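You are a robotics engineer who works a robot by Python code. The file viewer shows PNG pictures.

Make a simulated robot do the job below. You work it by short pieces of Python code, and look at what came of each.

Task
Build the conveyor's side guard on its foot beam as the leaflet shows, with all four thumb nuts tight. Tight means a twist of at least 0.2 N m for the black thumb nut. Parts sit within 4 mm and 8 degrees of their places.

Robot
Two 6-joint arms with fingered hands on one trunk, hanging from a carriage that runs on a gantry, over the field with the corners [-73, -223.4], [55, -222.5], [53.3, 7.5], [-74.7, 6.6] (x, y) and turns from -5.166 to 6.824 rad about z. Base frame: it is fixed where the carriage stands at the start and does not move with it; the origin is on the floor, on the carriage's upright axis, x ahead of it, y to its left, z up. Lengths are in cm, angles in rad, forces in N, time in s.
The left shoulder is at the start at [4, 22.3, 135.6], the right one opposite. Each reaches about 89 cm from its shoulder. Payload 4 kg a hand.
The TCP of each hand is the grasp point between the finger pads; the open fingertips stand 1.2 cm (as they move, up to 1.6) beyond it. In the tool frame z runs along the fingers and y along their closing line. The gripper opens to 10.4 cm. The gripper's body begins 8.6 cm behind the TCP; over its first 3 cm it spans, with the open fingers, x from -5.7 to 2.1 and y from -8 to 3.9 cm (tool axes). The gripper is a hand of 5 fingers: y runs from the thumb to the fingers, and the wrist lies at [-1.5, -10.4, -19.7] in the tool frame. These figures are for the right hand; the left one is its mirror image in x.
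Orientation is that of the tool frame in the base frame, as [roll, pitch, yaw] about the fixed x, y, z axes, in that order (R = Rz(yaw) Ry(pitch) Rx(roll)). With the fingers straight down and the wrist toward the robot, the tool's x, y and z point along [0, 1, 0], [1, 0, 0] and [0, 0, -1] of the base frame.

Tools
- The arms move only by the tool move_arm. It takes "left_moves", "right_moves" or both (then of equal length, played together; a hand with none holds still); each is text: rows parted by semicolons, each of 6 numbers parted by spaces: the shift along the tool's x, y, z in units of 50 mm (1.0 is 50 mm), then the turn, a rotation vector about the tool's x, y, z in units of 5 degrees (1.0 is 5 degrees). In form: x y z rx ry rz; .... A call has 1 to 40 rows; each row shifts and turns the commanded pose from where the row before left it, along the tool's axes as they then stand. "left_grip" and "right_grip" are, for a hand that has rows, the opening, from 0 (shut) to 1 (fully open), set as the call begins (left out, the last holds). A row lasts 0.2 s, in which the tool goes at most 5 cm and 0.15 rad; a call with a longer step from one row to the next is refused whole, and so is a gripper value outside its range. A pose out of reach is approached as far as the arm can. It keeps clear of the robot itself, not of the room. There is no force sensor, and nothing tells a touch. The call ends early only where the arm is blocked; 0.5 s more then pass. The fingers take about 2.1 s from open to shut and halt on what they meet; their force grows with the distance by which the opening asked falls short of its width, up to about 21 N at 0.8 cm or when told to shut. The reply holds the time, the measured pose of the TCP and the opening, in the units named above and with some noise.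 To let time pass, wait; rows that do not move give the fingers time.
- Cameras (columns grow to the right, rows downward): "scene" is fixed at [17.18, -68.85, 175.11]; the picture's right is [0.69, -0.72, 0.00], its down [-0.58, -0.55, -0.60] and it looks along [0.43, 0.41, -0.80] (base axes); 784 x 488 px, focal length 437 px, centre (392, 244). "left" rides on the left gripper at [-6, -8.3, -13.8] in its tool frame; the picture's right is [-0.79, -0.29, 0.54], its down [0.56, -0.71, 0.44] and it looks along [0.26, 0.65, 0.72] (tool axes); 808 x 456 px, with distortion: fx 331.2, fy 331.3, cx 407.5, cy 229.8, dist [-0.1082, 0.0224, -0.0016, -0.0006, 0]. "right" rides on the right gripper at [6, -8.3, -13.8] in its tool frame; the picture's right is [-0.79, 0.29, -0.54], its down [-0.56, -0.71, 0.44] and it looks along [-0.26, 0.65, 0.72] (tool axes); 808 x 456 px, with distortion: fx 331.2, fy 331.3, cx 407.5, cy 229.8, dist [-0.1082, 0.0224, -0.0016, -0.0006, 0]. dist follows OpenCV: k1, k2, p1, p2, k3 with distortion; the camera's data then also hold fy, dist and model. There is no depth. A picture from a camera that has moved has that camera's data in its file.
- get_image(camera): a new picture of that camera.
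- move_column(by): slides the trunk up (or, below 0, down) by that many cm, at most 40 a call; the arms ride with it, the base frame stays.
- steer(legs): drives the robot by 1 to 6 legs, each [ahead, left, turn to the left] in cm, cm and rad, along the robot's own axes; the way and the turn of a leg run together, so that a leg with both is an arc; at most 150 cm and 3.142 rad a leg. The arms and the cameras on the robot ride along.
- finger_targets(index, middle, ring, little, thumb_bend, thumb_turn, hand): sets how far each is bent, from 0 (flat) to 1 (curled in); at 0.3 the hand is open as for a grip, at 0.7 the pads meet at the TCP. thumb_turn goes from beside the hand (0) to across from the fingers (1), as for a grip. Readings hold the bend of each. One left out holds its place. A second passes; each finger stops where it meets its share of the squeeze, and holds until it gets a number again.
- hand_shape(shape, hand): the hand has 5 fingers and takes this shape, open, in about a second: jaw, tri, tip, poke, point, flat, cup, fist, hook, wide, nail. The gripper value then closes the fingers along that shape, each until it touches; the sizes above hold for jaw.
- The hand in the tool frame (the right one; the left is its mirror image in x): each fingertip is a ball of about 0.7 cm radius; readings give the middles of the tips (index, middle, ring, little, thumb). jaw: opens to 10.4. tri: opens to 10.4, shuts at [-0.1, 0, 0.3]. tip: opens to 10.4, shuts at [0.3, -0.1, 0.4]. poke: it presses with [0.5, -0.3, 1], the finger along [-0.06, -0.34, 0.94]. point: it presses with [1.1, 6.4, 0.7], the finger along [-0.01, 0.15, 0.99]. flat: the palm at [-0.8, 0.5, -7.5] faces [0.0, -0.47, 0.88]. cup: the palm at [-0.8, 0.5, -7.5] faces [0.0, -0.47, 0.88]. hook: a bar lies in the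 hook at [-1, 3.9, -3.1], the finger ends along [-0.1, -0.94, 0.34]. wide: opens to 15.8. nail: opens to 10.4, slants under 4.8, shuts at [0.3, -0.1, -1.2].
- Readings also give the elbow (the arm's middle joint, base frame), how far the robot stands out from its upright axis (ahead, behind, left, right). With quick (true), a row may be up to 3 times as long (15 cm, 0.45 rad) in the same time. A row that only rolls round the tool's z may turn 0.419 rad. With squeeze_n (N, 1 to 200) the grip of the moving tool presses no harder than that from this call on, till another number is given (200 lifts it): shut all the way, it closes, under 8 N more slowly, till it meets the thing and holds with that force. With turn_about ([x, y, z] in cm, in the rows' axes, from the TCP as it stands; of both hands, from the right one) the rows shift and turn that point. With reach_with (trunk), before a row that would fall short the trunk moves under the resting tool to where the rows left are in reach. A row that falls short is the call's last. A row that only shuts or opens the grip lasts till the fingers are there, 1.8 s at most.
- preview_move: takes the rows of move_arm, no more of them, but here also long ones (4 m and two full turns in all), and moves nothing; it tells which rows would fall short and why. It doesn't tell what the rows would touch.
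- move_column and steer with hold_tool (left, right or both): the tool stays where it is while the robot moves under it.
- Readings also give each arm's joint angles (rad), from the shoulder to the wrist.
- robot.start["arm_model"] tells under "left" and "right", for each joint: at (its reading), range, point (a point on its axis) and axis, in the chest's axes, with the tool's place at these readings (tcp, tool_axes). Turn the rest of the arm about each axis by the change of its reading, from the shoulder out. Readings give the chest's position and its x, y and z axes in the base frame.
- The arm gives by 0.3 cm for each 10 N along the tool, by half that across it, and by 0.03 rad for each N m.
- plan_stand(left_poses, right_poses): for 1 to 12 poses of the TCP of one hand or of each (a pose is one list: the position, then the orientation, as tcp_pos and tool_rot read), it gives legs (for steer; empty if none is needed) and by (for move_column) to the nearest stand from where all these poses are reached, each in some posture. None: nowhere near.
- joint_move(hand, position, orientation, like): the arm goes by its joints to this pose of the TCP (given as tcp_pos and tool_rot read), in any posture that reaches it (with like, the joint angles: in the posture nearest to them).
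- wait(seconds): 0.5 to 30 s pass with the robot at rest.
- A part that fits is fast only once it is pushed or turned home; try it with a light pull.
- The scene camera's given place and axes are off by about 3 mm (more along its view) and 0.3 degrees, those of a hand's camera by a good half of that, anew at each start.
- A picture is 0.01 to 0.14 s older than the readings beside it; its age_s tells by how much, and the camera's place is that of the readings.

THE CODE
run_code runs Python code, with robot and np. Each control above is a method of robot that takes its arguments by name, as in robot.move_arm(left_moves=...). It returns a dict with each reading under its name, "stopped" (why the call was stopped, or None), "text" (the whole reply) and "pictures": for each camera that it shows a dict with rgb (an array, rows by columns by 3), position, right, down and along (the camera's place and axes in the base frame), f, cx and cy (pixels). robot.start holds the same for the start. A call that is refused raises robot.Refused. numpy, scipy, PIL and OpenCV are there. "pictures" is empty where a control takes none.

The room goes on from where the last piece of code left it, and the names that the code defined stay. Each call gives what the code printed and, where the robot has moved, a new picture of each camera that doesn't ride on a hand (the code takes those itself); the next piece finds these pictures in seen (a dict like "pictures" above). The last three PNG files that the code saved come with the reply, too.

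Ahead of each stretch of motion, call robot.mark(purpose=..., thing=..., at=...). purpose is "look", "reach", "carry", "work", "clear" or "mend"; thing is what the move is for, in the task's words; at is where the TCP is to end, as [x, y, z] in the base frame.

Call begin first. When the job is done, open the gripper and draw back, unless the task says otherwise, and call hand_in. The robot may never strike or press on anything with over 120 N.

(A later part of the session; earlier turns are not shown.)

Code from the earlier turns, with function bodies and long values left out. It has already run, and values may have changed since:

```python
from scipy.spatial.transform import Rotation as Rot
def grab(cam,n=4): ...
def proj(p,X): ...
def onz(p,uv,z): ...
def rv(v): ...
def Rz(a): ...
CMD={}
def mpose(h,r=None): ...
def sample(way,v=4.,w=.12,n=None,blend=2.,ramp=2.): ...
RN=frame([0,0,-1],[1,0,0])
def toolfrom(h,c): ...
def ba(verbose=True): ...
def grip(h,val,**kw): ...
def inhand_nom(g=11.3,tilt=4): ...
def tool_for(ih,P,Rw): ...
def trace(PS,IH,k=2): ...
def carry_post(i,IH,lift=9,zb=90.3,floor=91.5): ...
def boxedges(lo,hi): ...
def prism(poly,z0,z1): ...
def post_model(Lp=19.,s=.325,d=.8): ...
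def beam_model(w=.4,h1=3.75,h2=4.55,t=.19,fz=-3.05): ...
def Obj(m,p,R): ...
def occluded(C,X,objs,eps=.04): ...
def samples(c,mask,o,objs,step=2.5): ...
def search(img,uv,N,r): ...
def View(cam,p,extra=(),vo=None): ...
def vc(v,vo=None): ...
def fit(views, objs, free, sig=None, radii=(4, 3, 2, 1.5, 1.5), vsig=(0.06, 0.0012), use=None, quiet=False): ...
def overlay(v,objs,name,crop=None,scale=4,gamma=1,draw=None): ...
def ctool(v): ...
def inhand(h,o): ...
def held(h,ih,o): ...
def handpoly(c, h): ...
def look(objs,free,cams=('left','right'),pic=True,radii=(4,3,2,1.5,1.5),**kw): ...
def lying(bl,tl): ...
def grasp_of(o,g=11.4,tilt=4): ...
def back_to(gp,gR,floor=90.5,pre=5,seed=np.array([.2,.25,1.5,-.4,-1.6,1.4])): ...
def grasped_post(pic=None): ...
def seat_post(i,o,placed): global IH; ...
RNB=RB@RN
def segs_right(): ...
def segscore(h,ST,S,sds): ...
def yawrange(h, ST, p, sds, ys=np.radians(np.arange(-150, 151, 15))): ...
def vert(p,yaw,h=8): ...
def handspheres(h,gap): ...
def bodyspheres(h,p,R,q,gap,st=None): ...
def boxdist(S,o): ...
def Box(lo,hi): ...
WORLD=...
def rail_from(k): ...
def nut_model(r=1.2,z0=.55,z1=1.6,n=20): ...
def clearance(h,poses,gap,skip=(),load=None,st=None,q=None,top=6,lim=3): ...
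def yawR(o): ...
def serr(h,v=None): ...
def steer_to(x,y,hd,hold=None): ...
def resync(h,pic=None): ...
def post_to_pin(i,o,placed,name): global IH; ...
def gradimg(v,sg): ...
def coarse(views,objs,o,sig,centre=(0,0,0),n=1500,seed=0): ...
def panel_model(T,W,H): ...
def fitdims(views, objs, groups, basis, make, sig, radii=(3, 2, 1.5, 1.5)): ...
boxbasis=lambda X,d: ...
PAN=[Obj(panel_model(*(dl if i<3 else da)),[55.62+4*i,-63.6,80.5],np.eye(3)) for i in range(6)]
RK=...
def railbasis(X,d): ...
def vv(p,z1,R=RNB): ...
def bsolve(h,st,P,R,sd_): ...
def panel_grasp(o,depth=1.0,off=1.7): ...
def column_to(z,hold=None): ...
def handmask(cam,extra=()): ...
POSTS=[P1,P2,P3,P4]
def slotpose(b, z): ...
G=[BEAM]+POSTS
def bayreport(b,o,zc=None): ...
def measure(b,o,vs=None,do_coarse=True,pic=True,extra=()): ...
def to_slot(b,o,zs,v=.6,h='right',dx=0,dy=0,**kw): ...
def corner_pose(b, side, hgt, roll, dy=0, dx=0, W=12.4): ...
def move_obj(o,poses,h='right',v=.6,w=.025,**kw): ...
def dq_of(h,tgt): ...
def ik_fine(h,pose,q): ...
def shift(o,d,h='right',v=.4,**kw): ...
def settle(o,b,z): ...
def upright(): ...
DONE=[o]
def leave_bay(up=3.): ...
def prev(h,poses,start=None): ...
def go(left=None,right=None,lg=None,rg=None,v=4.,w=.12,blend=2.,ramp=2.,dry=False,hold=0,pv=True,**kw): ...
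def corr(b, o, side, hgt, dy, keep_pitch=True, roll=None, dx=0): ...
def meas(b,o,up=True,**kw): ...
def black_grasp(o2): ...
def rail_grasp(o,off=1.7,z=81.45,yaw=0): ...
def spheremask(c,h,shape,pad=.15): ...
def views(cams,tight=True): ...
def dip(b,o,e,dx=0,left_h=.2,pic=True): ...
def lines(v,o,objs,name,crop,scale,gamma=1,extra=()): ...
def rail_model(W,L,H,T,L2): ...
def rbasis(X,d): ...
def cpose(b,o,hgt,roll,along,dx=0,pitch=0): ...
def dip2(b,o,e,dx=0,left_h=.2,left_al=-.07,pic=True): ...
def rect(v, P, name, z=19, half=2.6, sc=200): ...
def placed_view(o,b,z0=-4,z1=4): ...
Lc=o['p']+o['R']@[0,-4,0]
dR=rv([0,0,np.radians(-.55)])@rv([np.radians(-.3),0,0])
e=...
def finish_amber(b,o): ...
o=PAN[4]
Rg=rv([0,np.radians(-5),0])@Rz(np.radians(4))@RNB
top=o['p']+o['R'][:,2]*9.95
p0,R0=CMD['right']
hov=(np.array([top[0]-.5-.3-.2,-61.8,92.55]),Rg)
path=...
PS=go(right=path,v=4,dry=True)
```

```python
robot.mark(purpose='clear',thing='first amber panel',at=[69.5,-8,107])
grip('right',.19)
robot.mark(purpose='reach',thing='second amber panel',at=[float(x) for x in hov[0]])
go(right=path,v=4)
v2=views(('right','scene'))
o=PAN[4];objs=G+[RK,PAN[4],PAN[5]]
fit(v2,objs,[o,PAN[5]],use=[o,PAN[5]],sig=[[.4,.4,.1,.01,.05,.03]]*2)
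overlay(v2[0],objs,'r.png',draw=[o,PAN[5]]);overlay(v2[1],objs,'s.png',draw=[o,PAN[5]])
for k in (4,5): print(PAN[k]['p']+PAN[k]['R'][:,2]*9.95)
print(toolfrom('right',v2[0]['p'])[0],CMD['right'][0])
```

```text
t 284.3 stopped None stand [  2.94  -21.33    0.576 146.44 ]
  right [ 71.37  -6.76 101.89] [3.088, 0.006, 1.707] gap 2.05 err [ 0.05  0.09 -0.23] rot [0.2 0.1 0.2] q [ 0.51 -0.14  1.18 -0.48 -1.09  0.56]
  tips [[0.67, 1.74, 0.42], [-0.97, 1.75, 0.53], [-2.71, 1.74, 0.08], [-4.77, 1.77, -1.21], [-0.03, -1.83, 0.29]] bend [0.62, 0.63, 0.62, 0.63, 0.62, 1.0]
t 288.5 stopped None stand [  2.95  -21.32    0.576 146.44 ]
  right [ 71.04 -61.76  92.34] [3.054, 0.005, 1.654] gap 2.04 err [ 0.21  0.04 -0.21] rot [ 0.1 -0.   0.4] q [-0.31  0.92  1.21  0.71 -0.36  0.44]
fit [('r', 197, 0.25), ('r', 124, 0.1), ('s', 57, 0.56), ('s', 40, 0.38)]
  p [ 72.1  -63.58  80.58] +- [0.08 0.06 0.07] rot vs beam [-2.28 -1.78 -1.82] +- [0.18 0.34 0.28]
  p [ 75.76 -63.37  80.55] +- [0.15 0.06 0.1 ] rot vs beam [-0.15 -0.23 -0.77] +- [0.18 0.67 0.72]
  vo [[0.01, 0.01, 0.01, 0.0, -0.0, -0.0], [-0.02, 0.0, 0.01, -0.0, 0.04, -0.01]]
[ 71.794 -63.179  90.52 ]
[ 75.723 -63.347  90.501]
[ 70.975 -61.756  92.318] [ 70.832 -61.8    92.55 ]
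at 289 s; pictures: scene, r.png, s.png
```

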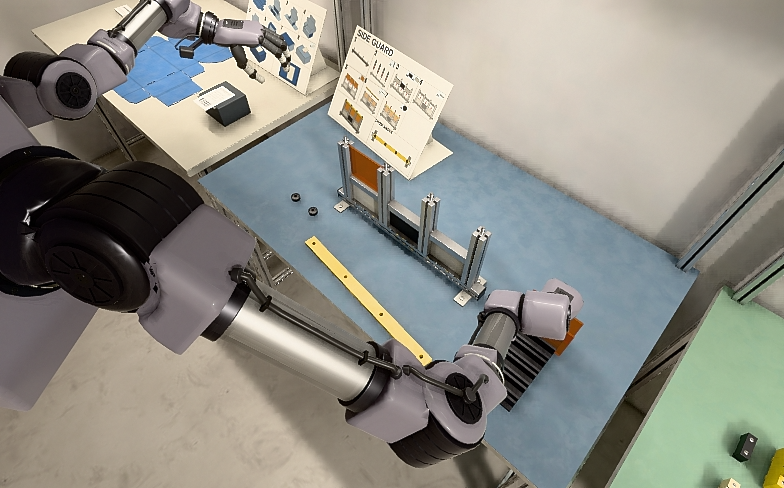

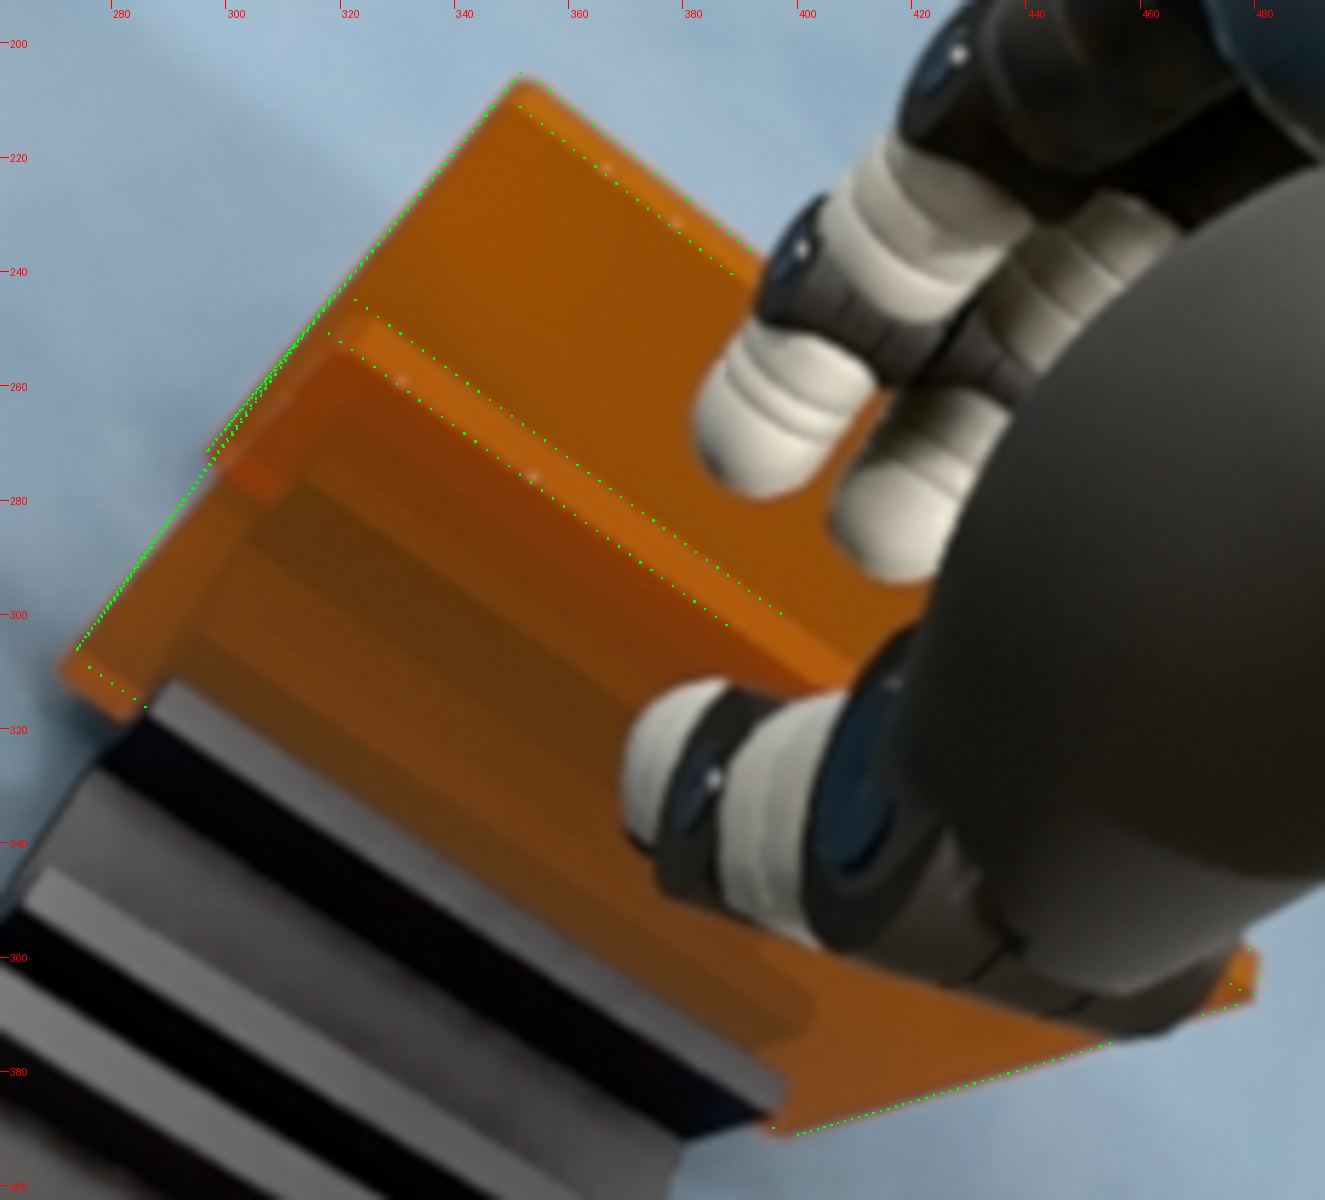

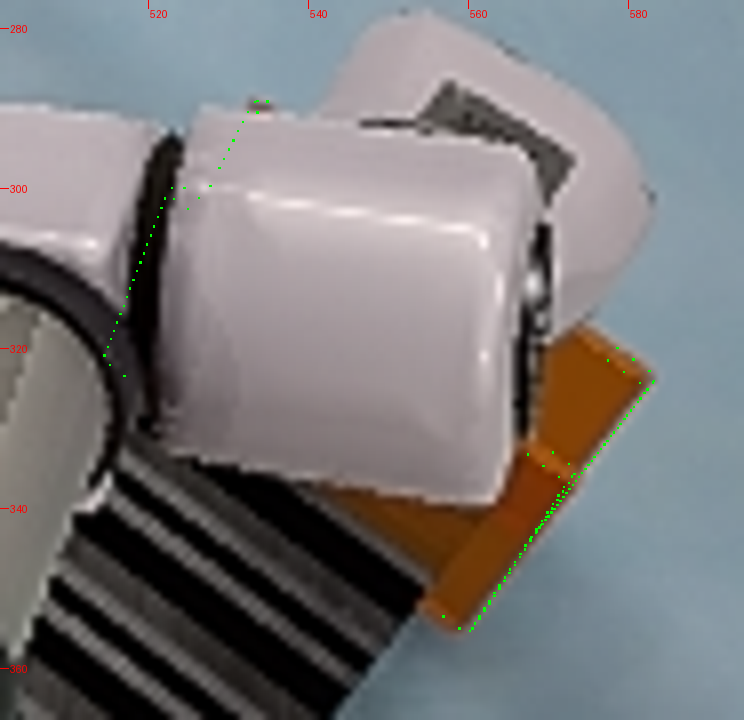

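```python
o=PAN[4]
o['R']=Rz(np.radians(-1.2))@rv([0,np.radians(-1.),0]);o['p']=np.array([71.9,-63.45,80.55])
fit(v2[:1],objs,[o,PAN[5]],use=[o,PAN[5]],sig=[[.4,.4,.03,.001,.05,.03]]*2,radii=(3,2,1.5,1.5))
overlay(v2[0],objs,'r.png',draw=[o,PAN[5]])
for k in (4,5): print(PAN[k]['p']+PAN[k]['R'][:,2]*9.95)
# top edge by back-projection on z=90.5
c=vc(v2[0])
for uv in [(323,245.5),(317.5,251.5),(397,299.5),(388,302),(481,361),(480,366)]: print(uv,onz(c,uv,90.5).round(2))
```

```text
fit [('r', 197, 0.1), ('r', 125, 0.11)]
  p [ 71.85 -63.49  80.55] +- [0.07 0.06 0.03] rot vs beam [ 0.   -0.02  0.1 ] +- [0.06 0.24 0.21]
  p [ 75.77 -63.36  80.55] +- [0.14 0.07 0.03] rot vs beam [-0.14 -0.12 -0.66] +- [0.05 0.55 0.9 ]
  vo [[0.01, -0.01, -0.01, 0.0, -0.01, 0.01]]
[ 71.845 -63.489  90.497]
[ 75.747 -63.336  90.501]
(323, 245.5) [ 72.03 -57.2   90.5 ]
(317.5, 251.5) [ 71.49 -57.16  90.5 ]
(397, 299.5) [ 72.09 -62.54  90.5 ]
(388, 302) [ 71.57 -62.09  90.5 ]
(481, 361) [ 72.05 -69.59  90.5 ]
(480, 366) [ 71.68 -69.58  90.5 ]
at 289 s; pictures: r.png
```

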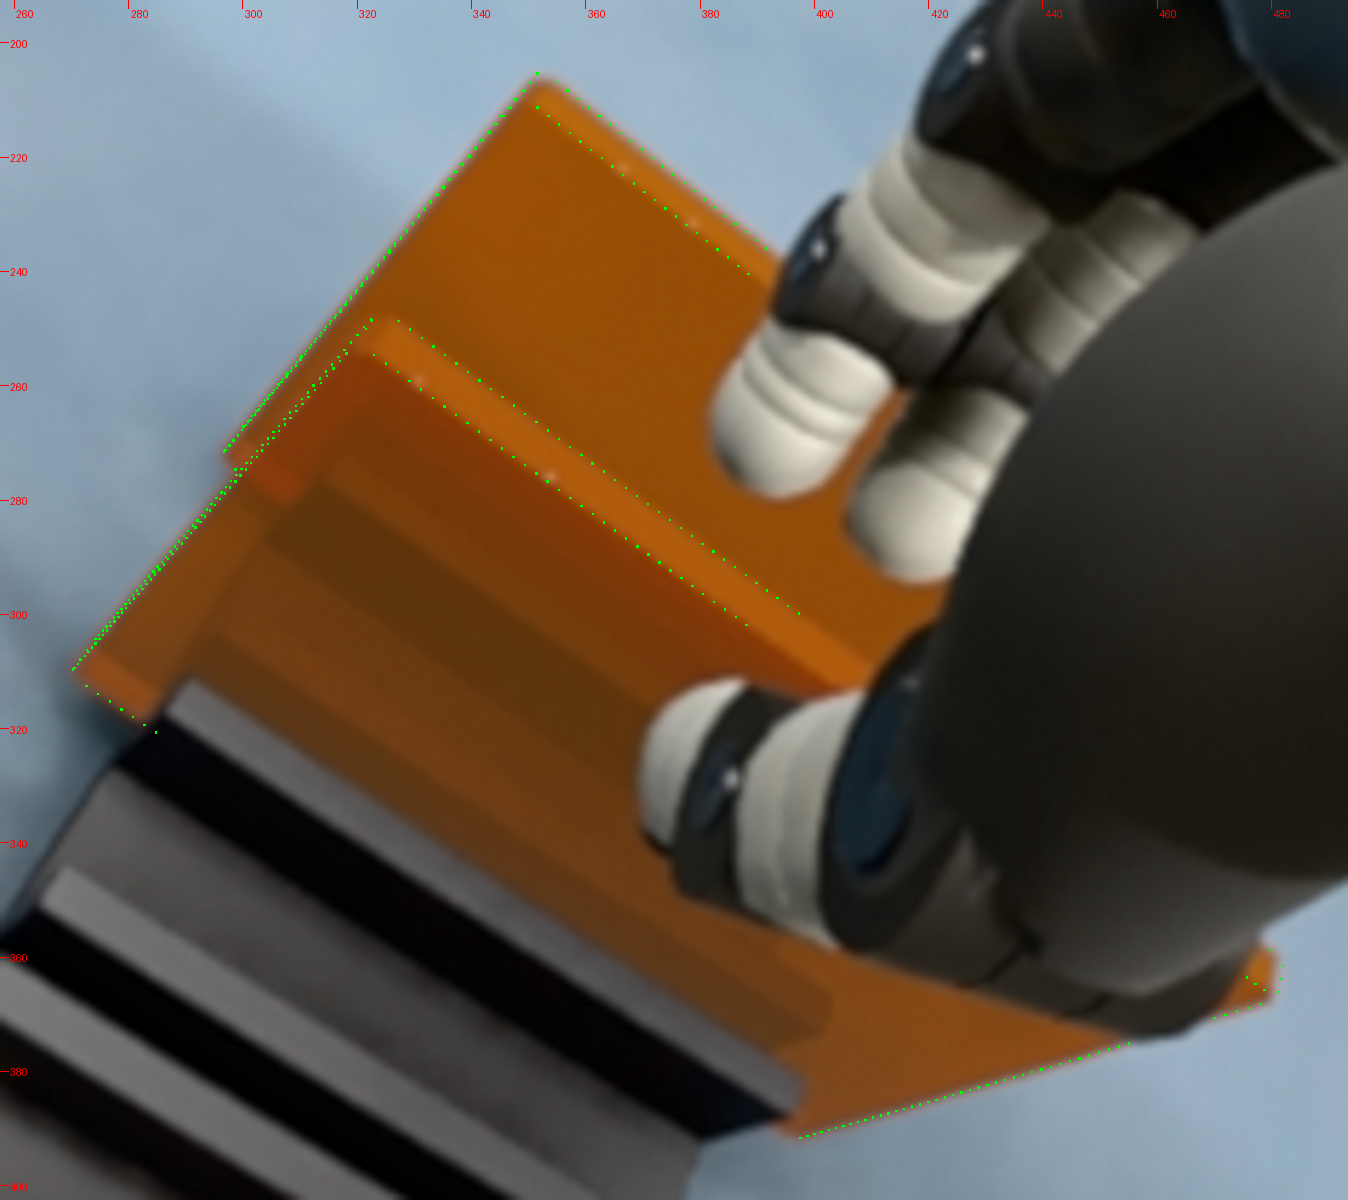

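```python
gp=np.array([71.22,-61.8,89.98])
robot.mark(purpose='reach',thing='second amber panel',at=gp.tolist())
go(right=[(np.array([71.22,-61.8,91.7]),Rg),(gp,Rg)],v=1.,blend=.3)
print(toolfrom('right',grab('right',1))[0])
p,R=mpose('right')
if abs(p[2]-89.8)<.35:
    grip('right',0)
    WORLD.pop('pan4')
    robot.mark(purpose='carry',thing='second amber panel',at=[71.4,-20.8,115.2])
    ih=inhand('right',o)
    go(right=[(gp+[-.2,0,3.3],Rg)],v=1.5);held('right',ih,o)
v2=views(('right','scene'))
overlay(v2[0],objs,'r.png',draw=[o,PAN[5]])
```

```text
t 290.0 stopped None stand [  2.94  -21.33    0.576 146.44 ]
  right [ 71.31 -61.82  89.91] [3.054, 0.008, 1.651] gap 2.04 err [ 0.09 -0.02 -0.07] rot [-0.1 -0.   0.2] q [-0.2   0.85  1.1   0.79 -0.35  0.25]
[ 71.284 -61.836  89.717]
t 291.3 stopped None stand [  2.95  -21.33    0.576 146.44 ]
  right [ 71.33 -61.79  89.94] [3.054, 0.009, 1.651] gap 0.09 err [ 0.11  0.01 -0.04] rot [-0.1 -0.   0.2] q [-0.2   0.85  1.1   0.79 -0.36  0.25]
  tips [[0.59, 0.57, 0.43], [-0.96, 0.62, 0.32], [-2.56, 0.49, 0.03], [-4.44, 0.32, -1.26], [0.06, -0.88, 0.34]] bend [0.7, 0.7, 0.71, 0.72, 0.69, 1.0]
t 292.7 stopped None stand [  2.94  -21.33    0.576 146.44 ]
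  right [ 71.36 -61.81  93.22] [3.054, 0.009, 1.651] gap 0.0 err [ 0.34 -0.01 -0.06] rot [-0.1 -0.   0.2] q [-0.33  0.94  1.24  0.7  -0.36  0.48]
at 293 s; pictures: scene, r.png
```

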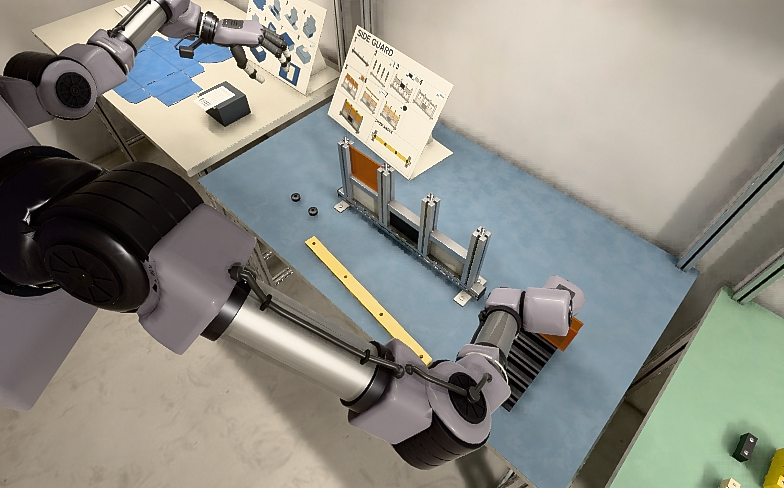

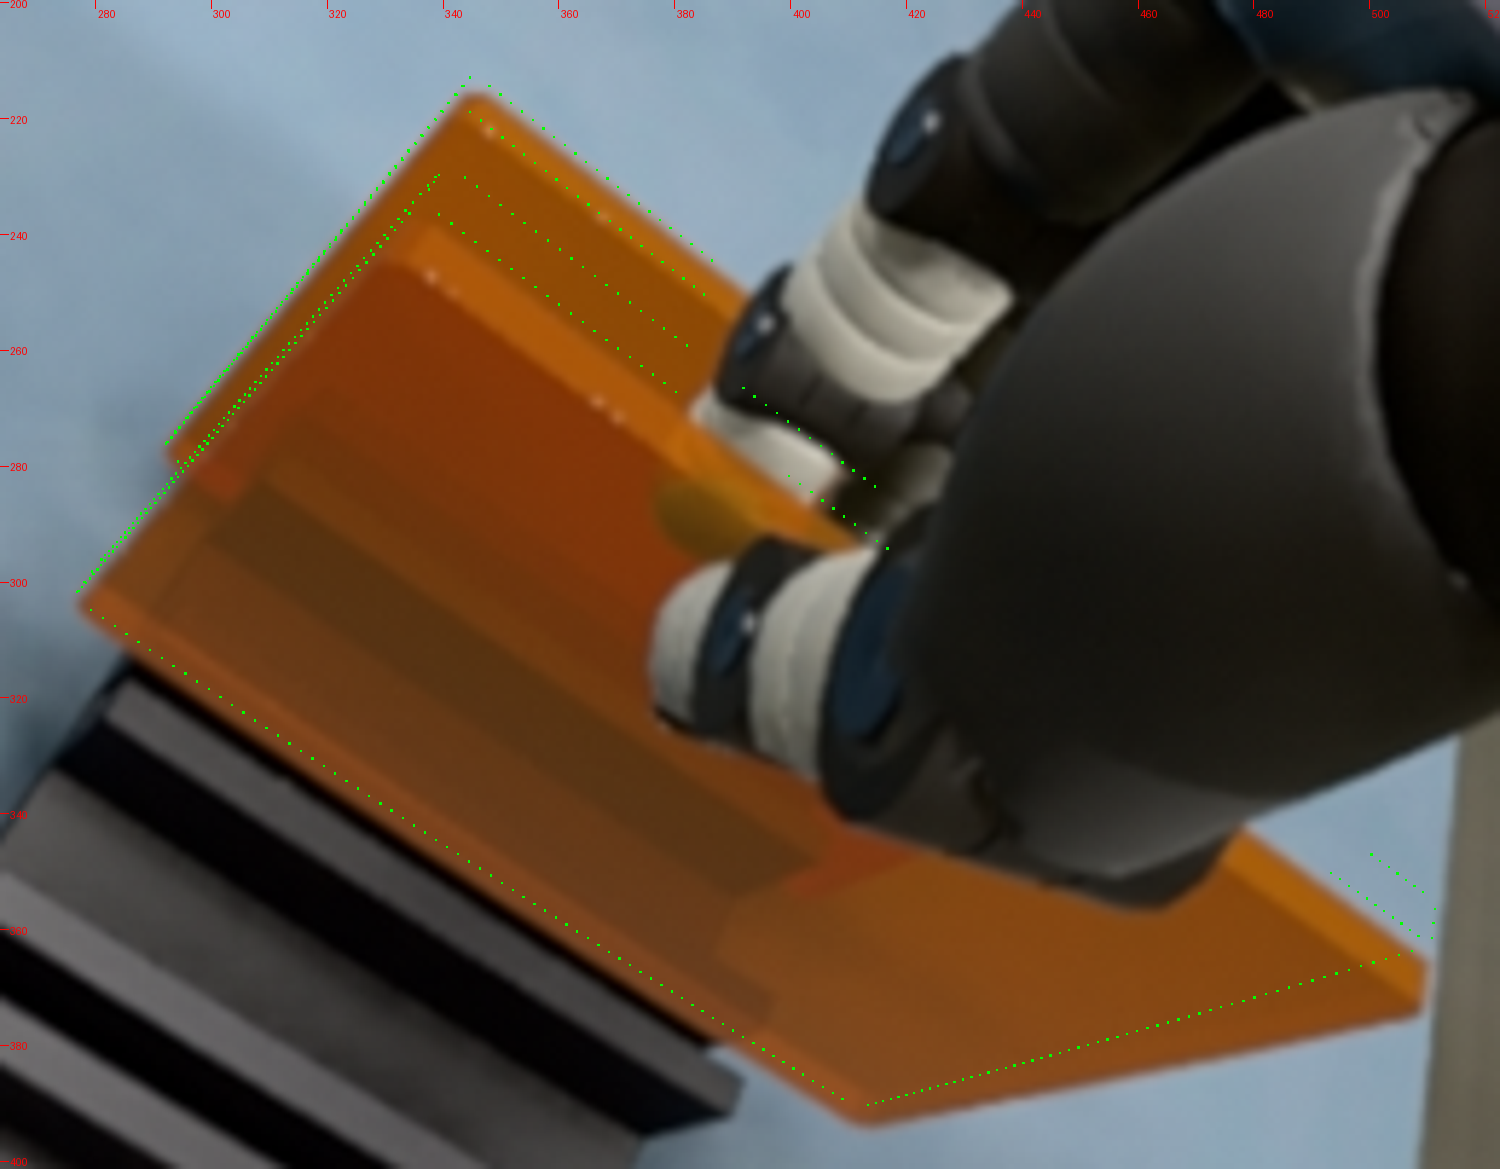

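```python
o=PAN[4]
top=o['p']+o['R'][:,2]*9.95
o['R']=Rz(np.radians(-3))@rv([0,np.radians(-2),0]);o['p']=top+[-.45,0,0]-o['R'][:,2]*9.95
coarse(v2[:1],[o],o,[.15,.15,.15,.02,.03,.02],(0,1.7,9),n=2500)
fit(v2[:1],[o],[o],sig=[[.3,.3,.3,.03,.05,.03]],radii=(3,2,1.5,1.5))
overlay(v2[0],[o],'r.png',draw=[o])
pt,Rt=toolfrom('right',v2[0]['p'])
ihm=(Rt.T@(o['p']-pt),Rt.T@o['R']);print(ihm[0],np.degrees(Rot.from_matrix(RN@ihm[1]).as_rotvec()))
ih=ihm;upright()
hv=tool_for(ih,*cpose(1,o,3.,1.5,.1));print(hv[0],np.degrees(Rot.from_matrix(hv[1]@RNB.T).as_rotvec()))
Rh=hv[1]
path=[(np.array([64,-56,94.]),Rg),(np.array([62.5,-45,97.]),Rh),(np.array([62.5,-30,107.]),Rh),(np.array([65.5,-22,116.]),Rh),hv]
PS=go(right=path,v=3.5,dry=True)
clearance('right',PS['right'],0,load=(ih,o['m']))
```

```text
coarse [-0.14  0.31 -0.22] [-2.4 -0.4  1.3]
fit [('r', 265, 0.46)]
  p [ 71.42 -63.61  83.87] +- [0.07 0.07 0.07] rot vs beam [-2.62 -2.57 -2.02] +- [0.17 0.14 0.18]
  vo [[-0.0, -0.0, 0.01, -0.0, 0.0, -0.0]]
[-1.776 -0.648  9.251] [-2.495  2.45  -6.156]
[ 71.544 -21.151 115.132] [ 4.012 -2.501  6.154]
right n 19 margin 0.35 smin 0.15 dq 0.27 q [ 0.41  0.21  1.8  -0.04 -1.56  0.45]
  preview: every row is in reach
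right fingertips at the last pose, as now bent (base frame): [[72.2, -20.4, 114.5], [72.4, -22.0, 114.6], [72.4, -23.6, 114.8], [72.3, -25.4, 115.9], [70.8, -21.2, 114.6]]
  clearance: [('post3', 'load', 1.2, 18), ('post2', 'load', 1.4, 18), ('rackbase', 'load', 1.5, 0)]
at 293 s; pictures: scene, r.png
```

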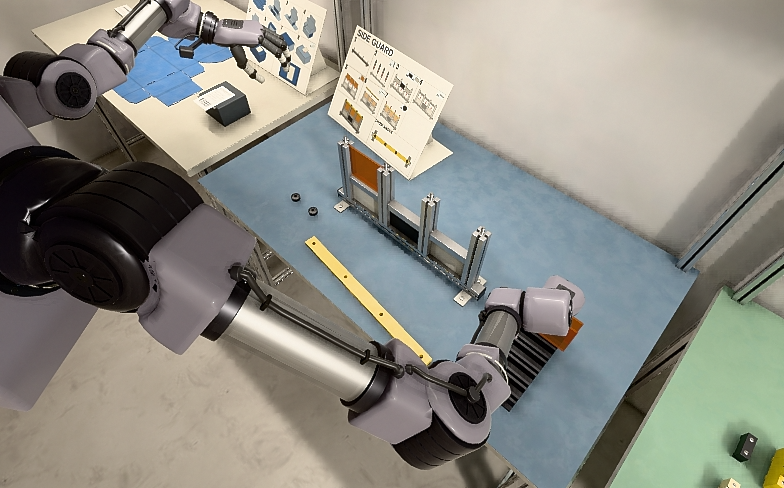

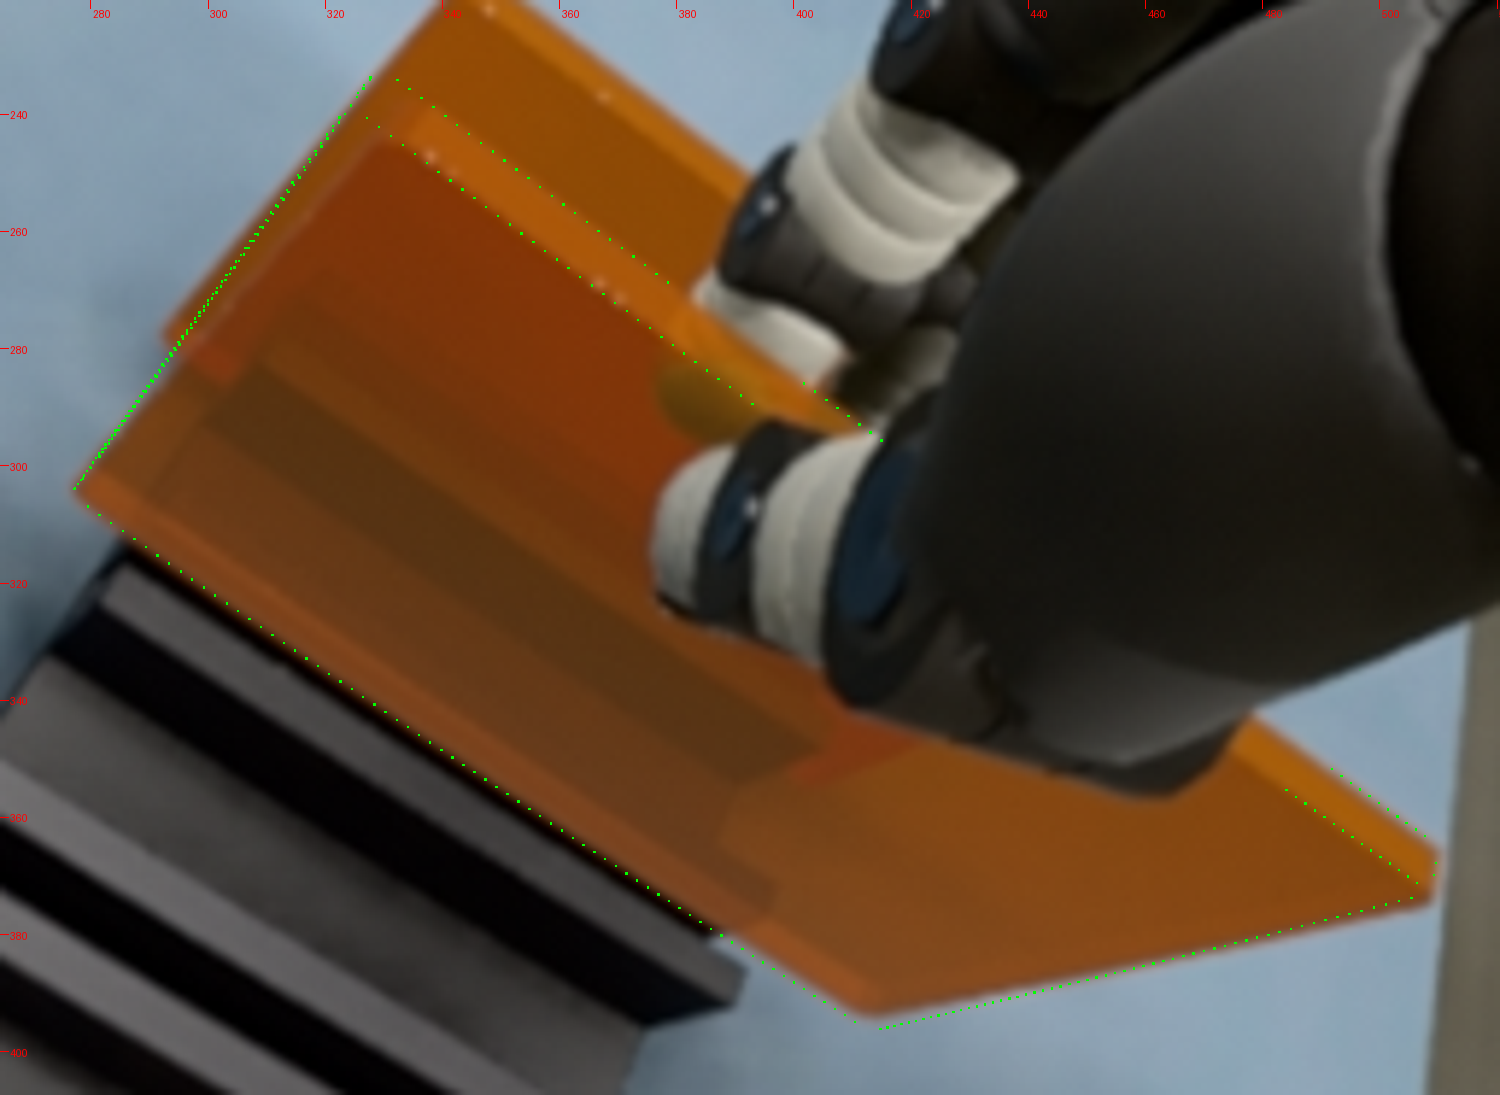

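```python
from scipy.optimize import least_squares
c=vc(v2[0])
# hand-picked corners of the held panel
pts={(-.25,6.2,9.95):(329.5,244.3),(.25,6.2,9.95):(336.5,237.5),(-.25,6.2,0):(277,304.5),(-.25,-6.2,0):(412,394.5),(-.25,-6.2,9.95):(509,374.7),(.25,-6.2,9.95):(510.5,365.5)}
X=np.array(list(pts));U=np.array(list(pts.values()))
def f(x): return (proj(c,x[:3]+X@rv(x[3:]).T)-U).ravel()
s=least_squares(f,np.r_[o['p'],0,-.03,-.03]);print(s.x[:3],np.degrees(s.x[3:]),s.fun.round(1))
o['p']=s.x[:3];o['R']=rv(s.x[3:])
fit(v2[:1],[o],[o],sig=[[.2,.2,.2,.02,.03,.02]],radii=(1.5,1.2,1.2))
overlay(v2[0],[o],'r.png',draw=[o])
ihm=(Rt.T@(o['p']-pt),Rt.T@o['R']);print(ihm[0],np.degrees(Rot.from_matrix(RN@ihm[1]).as_rotvec()))
ih=ihm;upright()
hv=tool_for(ih,*cpose(1,o,3.,1.5,.1));print(hv[0],np.degrees(Rot.from_matrix(hv[1]@RNB.T).as_rotvec()))
Rh=hv[1]
path=[(np.array([64,-56,94.]),Rg),(np.array([62.5,-45,97.]),Rh),(np.array([62.5,-30,107.]),Rh),(np.array([65.5,-22,116.]),Rh),hv]
PS=go(right=path,v=3.5,dry=True)
clearance('right',PS['right'],0,load=(ih,o['m']))
```

```text
[ 71.56  -63.652  83.72 ] [-0.528 -3.003 -0.144] [ 1.  -0.2 -1.  -0.2  0.1  0.6 -0.1 -0.6  0.1 -0.4 -0.2  0.9]
fit [('r', 272, 0.16)]
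  p [ 71.42 -63.58  83.88] +- [0.07 0.07 0.07] rot vs beam [-0.14 -2.63 -0.34] +- [0.16 0.12 0.15]
  vo [[0.0, 0.0, 0.02, -0.0, -0.0, 0.0]]
[-1.749 -0.643  9.24 ] [ 0.059  2.295 -4.594]
[ 71.593 -20.77  115.059] [ 1.458 -2.344  4.594]
right n 19 margin 0.33 smin 0.15 dq 0.27 q [ 0.44  0.16  1.76 -0.13 -1.57  0.43]
  preview: every row is in reach
right fingertips at the last pose, as now bent (base frame): [[72.3, -20.1, 114.4], [72.4, -21.7, 114.6], [72.3, -23.3, 114.8], [72.2, -25.0, 116.0], [70.8, -20.8, 114.5]]
  clearance: [('post3', 'load', 1.2, 18), ('post2', 'load', 1.4, 18), ('rackbase', 'load', 1.7, 0)]
at 293 s; pictures: scene, r.png
```

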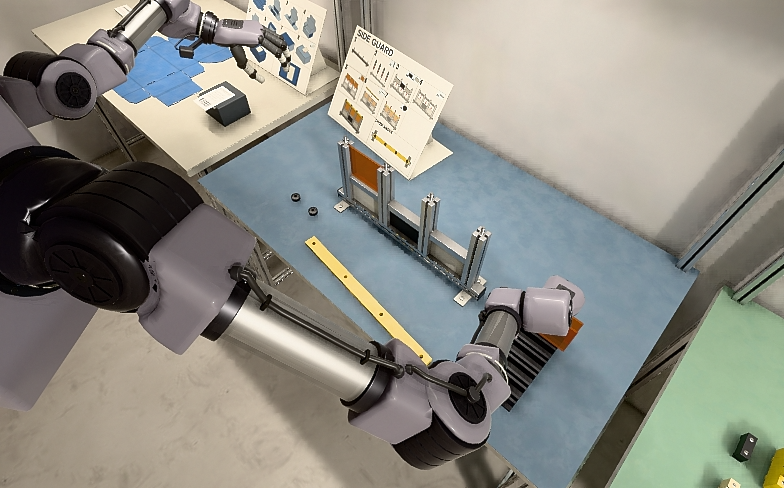

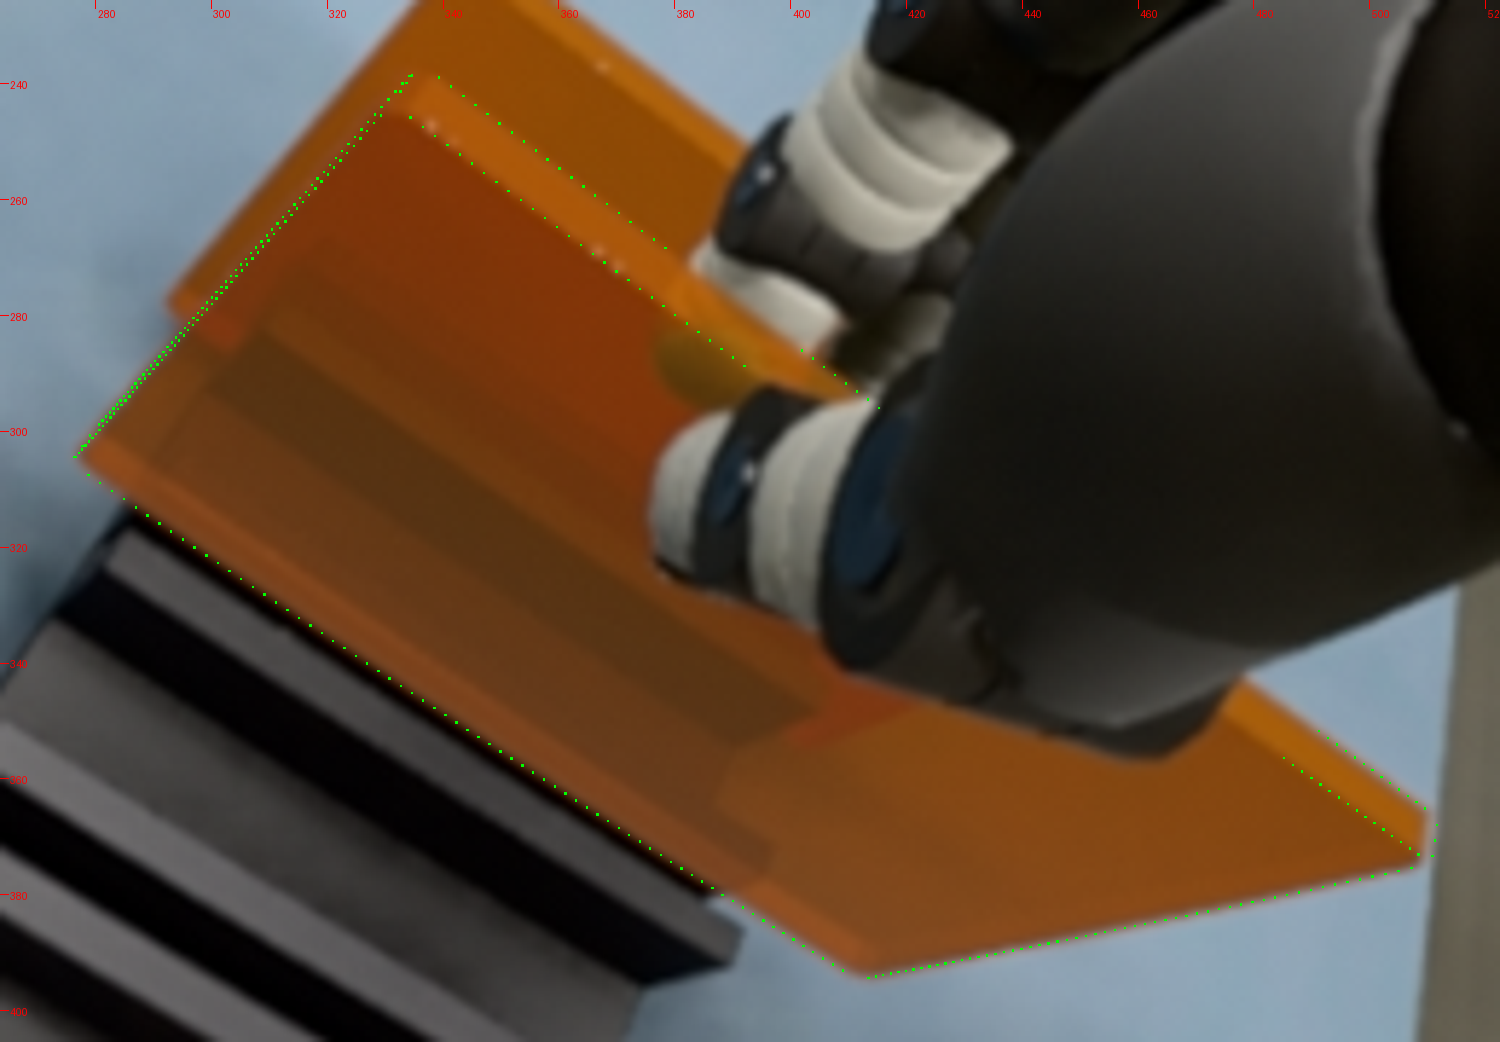

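```python
robot.mark(purpose='carry',thing='second amber panel',at=[71.6,-20.8,102.0])
go(right=path,v=3.5);held('right',ih,o)
vs=views(('left','right'))
coarse(vs[1:],G+[o],o,[.15,.15,.15,.02,.03,.02],(0,1.7,9),n=2000)
vs,e=meas(1,o,vs=vs,do_coarse=False)
```

```text
t 297.0 stopped None stand [  2.93  -21.33    0.576 146.44 ]
  right [ 71.59 -20.76 114.63] [3.102, -0.019, 1.661] gap 0.0 err [-0.    0.01 -0.43] rot [-0.3  0.1  0.1] q [ 0.44  0.16  1.76 -0.12 -1.57  0.43]
  coarse [-0.1   0.04 -0.24] [ 0.1 -0.   0.2]
fit [('l', 99, 0.18), ('l', 84, 0.13), ('l', 314, 0.24), ('l', 246, 0.18), ('r', 276, 0.17), ('r', 55, 0.18), ('r', 272, 0.31), ('r', 359, 0.23)]
  p [ 71.4  -22.36 105.5 ] +- [0.03 0.03 0.04] rot vs beam [ 1.04  0.19 -0.3 ] +- [0.13 0.1  0.11]
  p [ 71.4  -15.42  83.59] +- [0.03 0.03 0.03] rot vs beam [-0.04 -0.05 -0.27] +- [0.09 0.1  0.4 ]
  p [ 71.52 -29.41  83.6 ] +- [0.03 0.03 0.03] rot vs beam [ 0.17 -0.07  0.24] +- [0.15 0.1  0.36]
  vo [[-0.05, 0.02, 0.04, 0.02, 0.11, -0.03], [0.04, -0.0, 0.01, 0.01, -0.03, 0.04]]
  corners vs slots (across, along, height): left [0.002 0.039 3.022] right [-0.075  0.113  2.791]
at 297 s; pictures: scene, l.png, r.png
```

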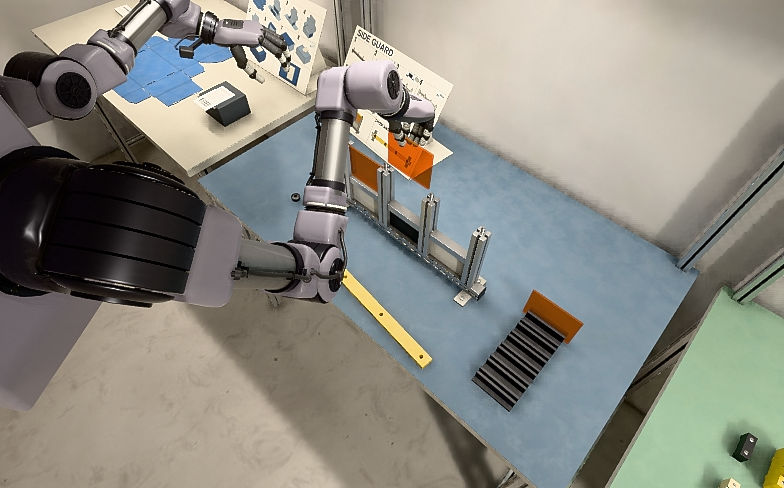

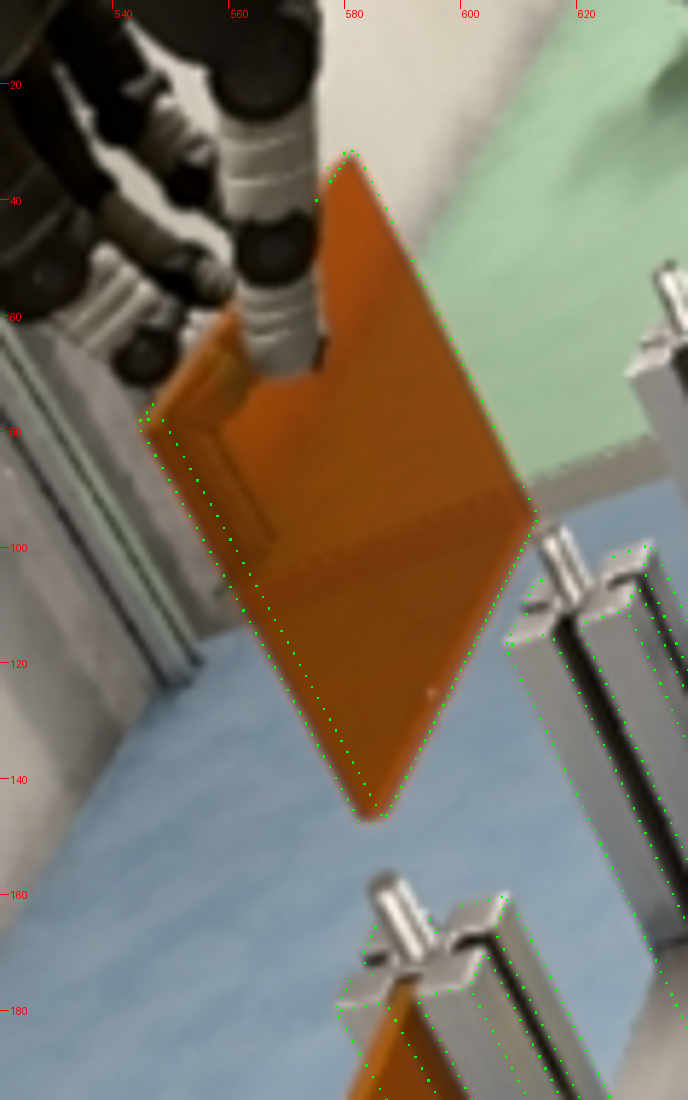

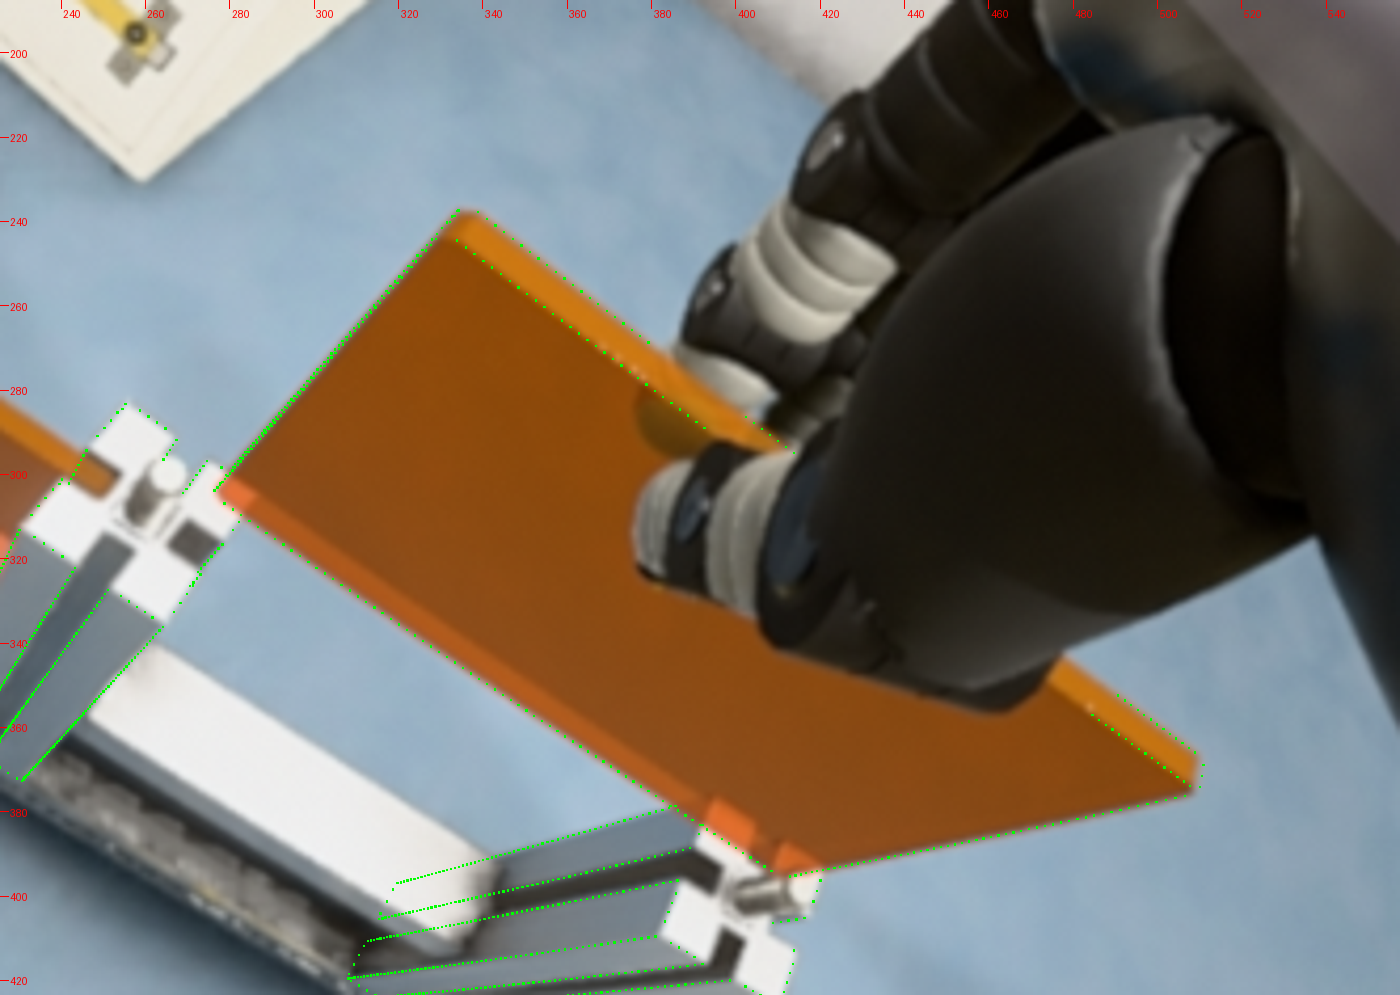

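```python
b=1;upright()
move_obj(o,[cpose(b,o,1.8,3.2,.2,dx=-.03),cpose(b,o,.45,3.2,.2,dx=-.03)],v=.7)
vs,e=meas(b,o,pic=False)
d=np.array([-e[1,0]+.01,.2-e[1,1],-(e[1,2]-.1)]);print('next shift',d)
print(dq_of('right',(CMD['right'][0]+d,CMD['right'][1])).round(1))
overlay(vs[1],G+[o],'r.png',(220,270,440,430),6,draw=[o]+POSTS[1:3])
```

```text
t 298.6 stopped None stand [  2.94  -21.33    0.576 146.44 ]
  right [ 71.68 -20.86 112.75] [3.093, -0.058, 1.664] gap 0.0 err [ 0.08  0.13 -0.26] rot [-0.2 -0.  -0. ] q [ 0.39  0.18  1.76 -0.08 -1.5   0.47]
  coarse [0.07 0.   0.04] [ 0.4  0.2 -0.2]
fit [('l', 93, 0.17), ('l', 83, 0.16), ('l', 309, 0.25), ('l', 242, 0.19), ('r', 272, 0.18), ('r', 59, 0.19), ('r', 346, 0.33), ('r', 362, 0.28)]
  p [ 71.49 -22.17 103.44] +- [0.03 0.03 0.04] rot vs beam [ 3.28 -0.08 -0.28] +- [0.13 0.1  0.11]
  p [ 71.42 -15.43  83.59] +- [0.03 0.02 0.03] rot vs beam [-0.03  0.04 -0.37] +- [0.08 0.1  0.36]
  p [ 71.54 -29.4   83.6 ] +- [0.03 0.03 0.03] rot vs beam [0.19 0.04 0.18] +- [0.15 0.11 0.35]
  vo [[-0.06, 0.01, 0.05, 0.05, 0.11, 0.02], [-0.01, 0.03, -0.07, 0.02, 0.01, -0.0]]
  corners vs slots (across, along, height): left [0.04  0.247 1.209] right [-0.041  0.308  0.488]
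next shift [ 0.051 -0.108 -0.388]
[-6.2  2.8 -5.4  2.4 11.3  2.5]
at 299 s; pictures: scene, r.png
```

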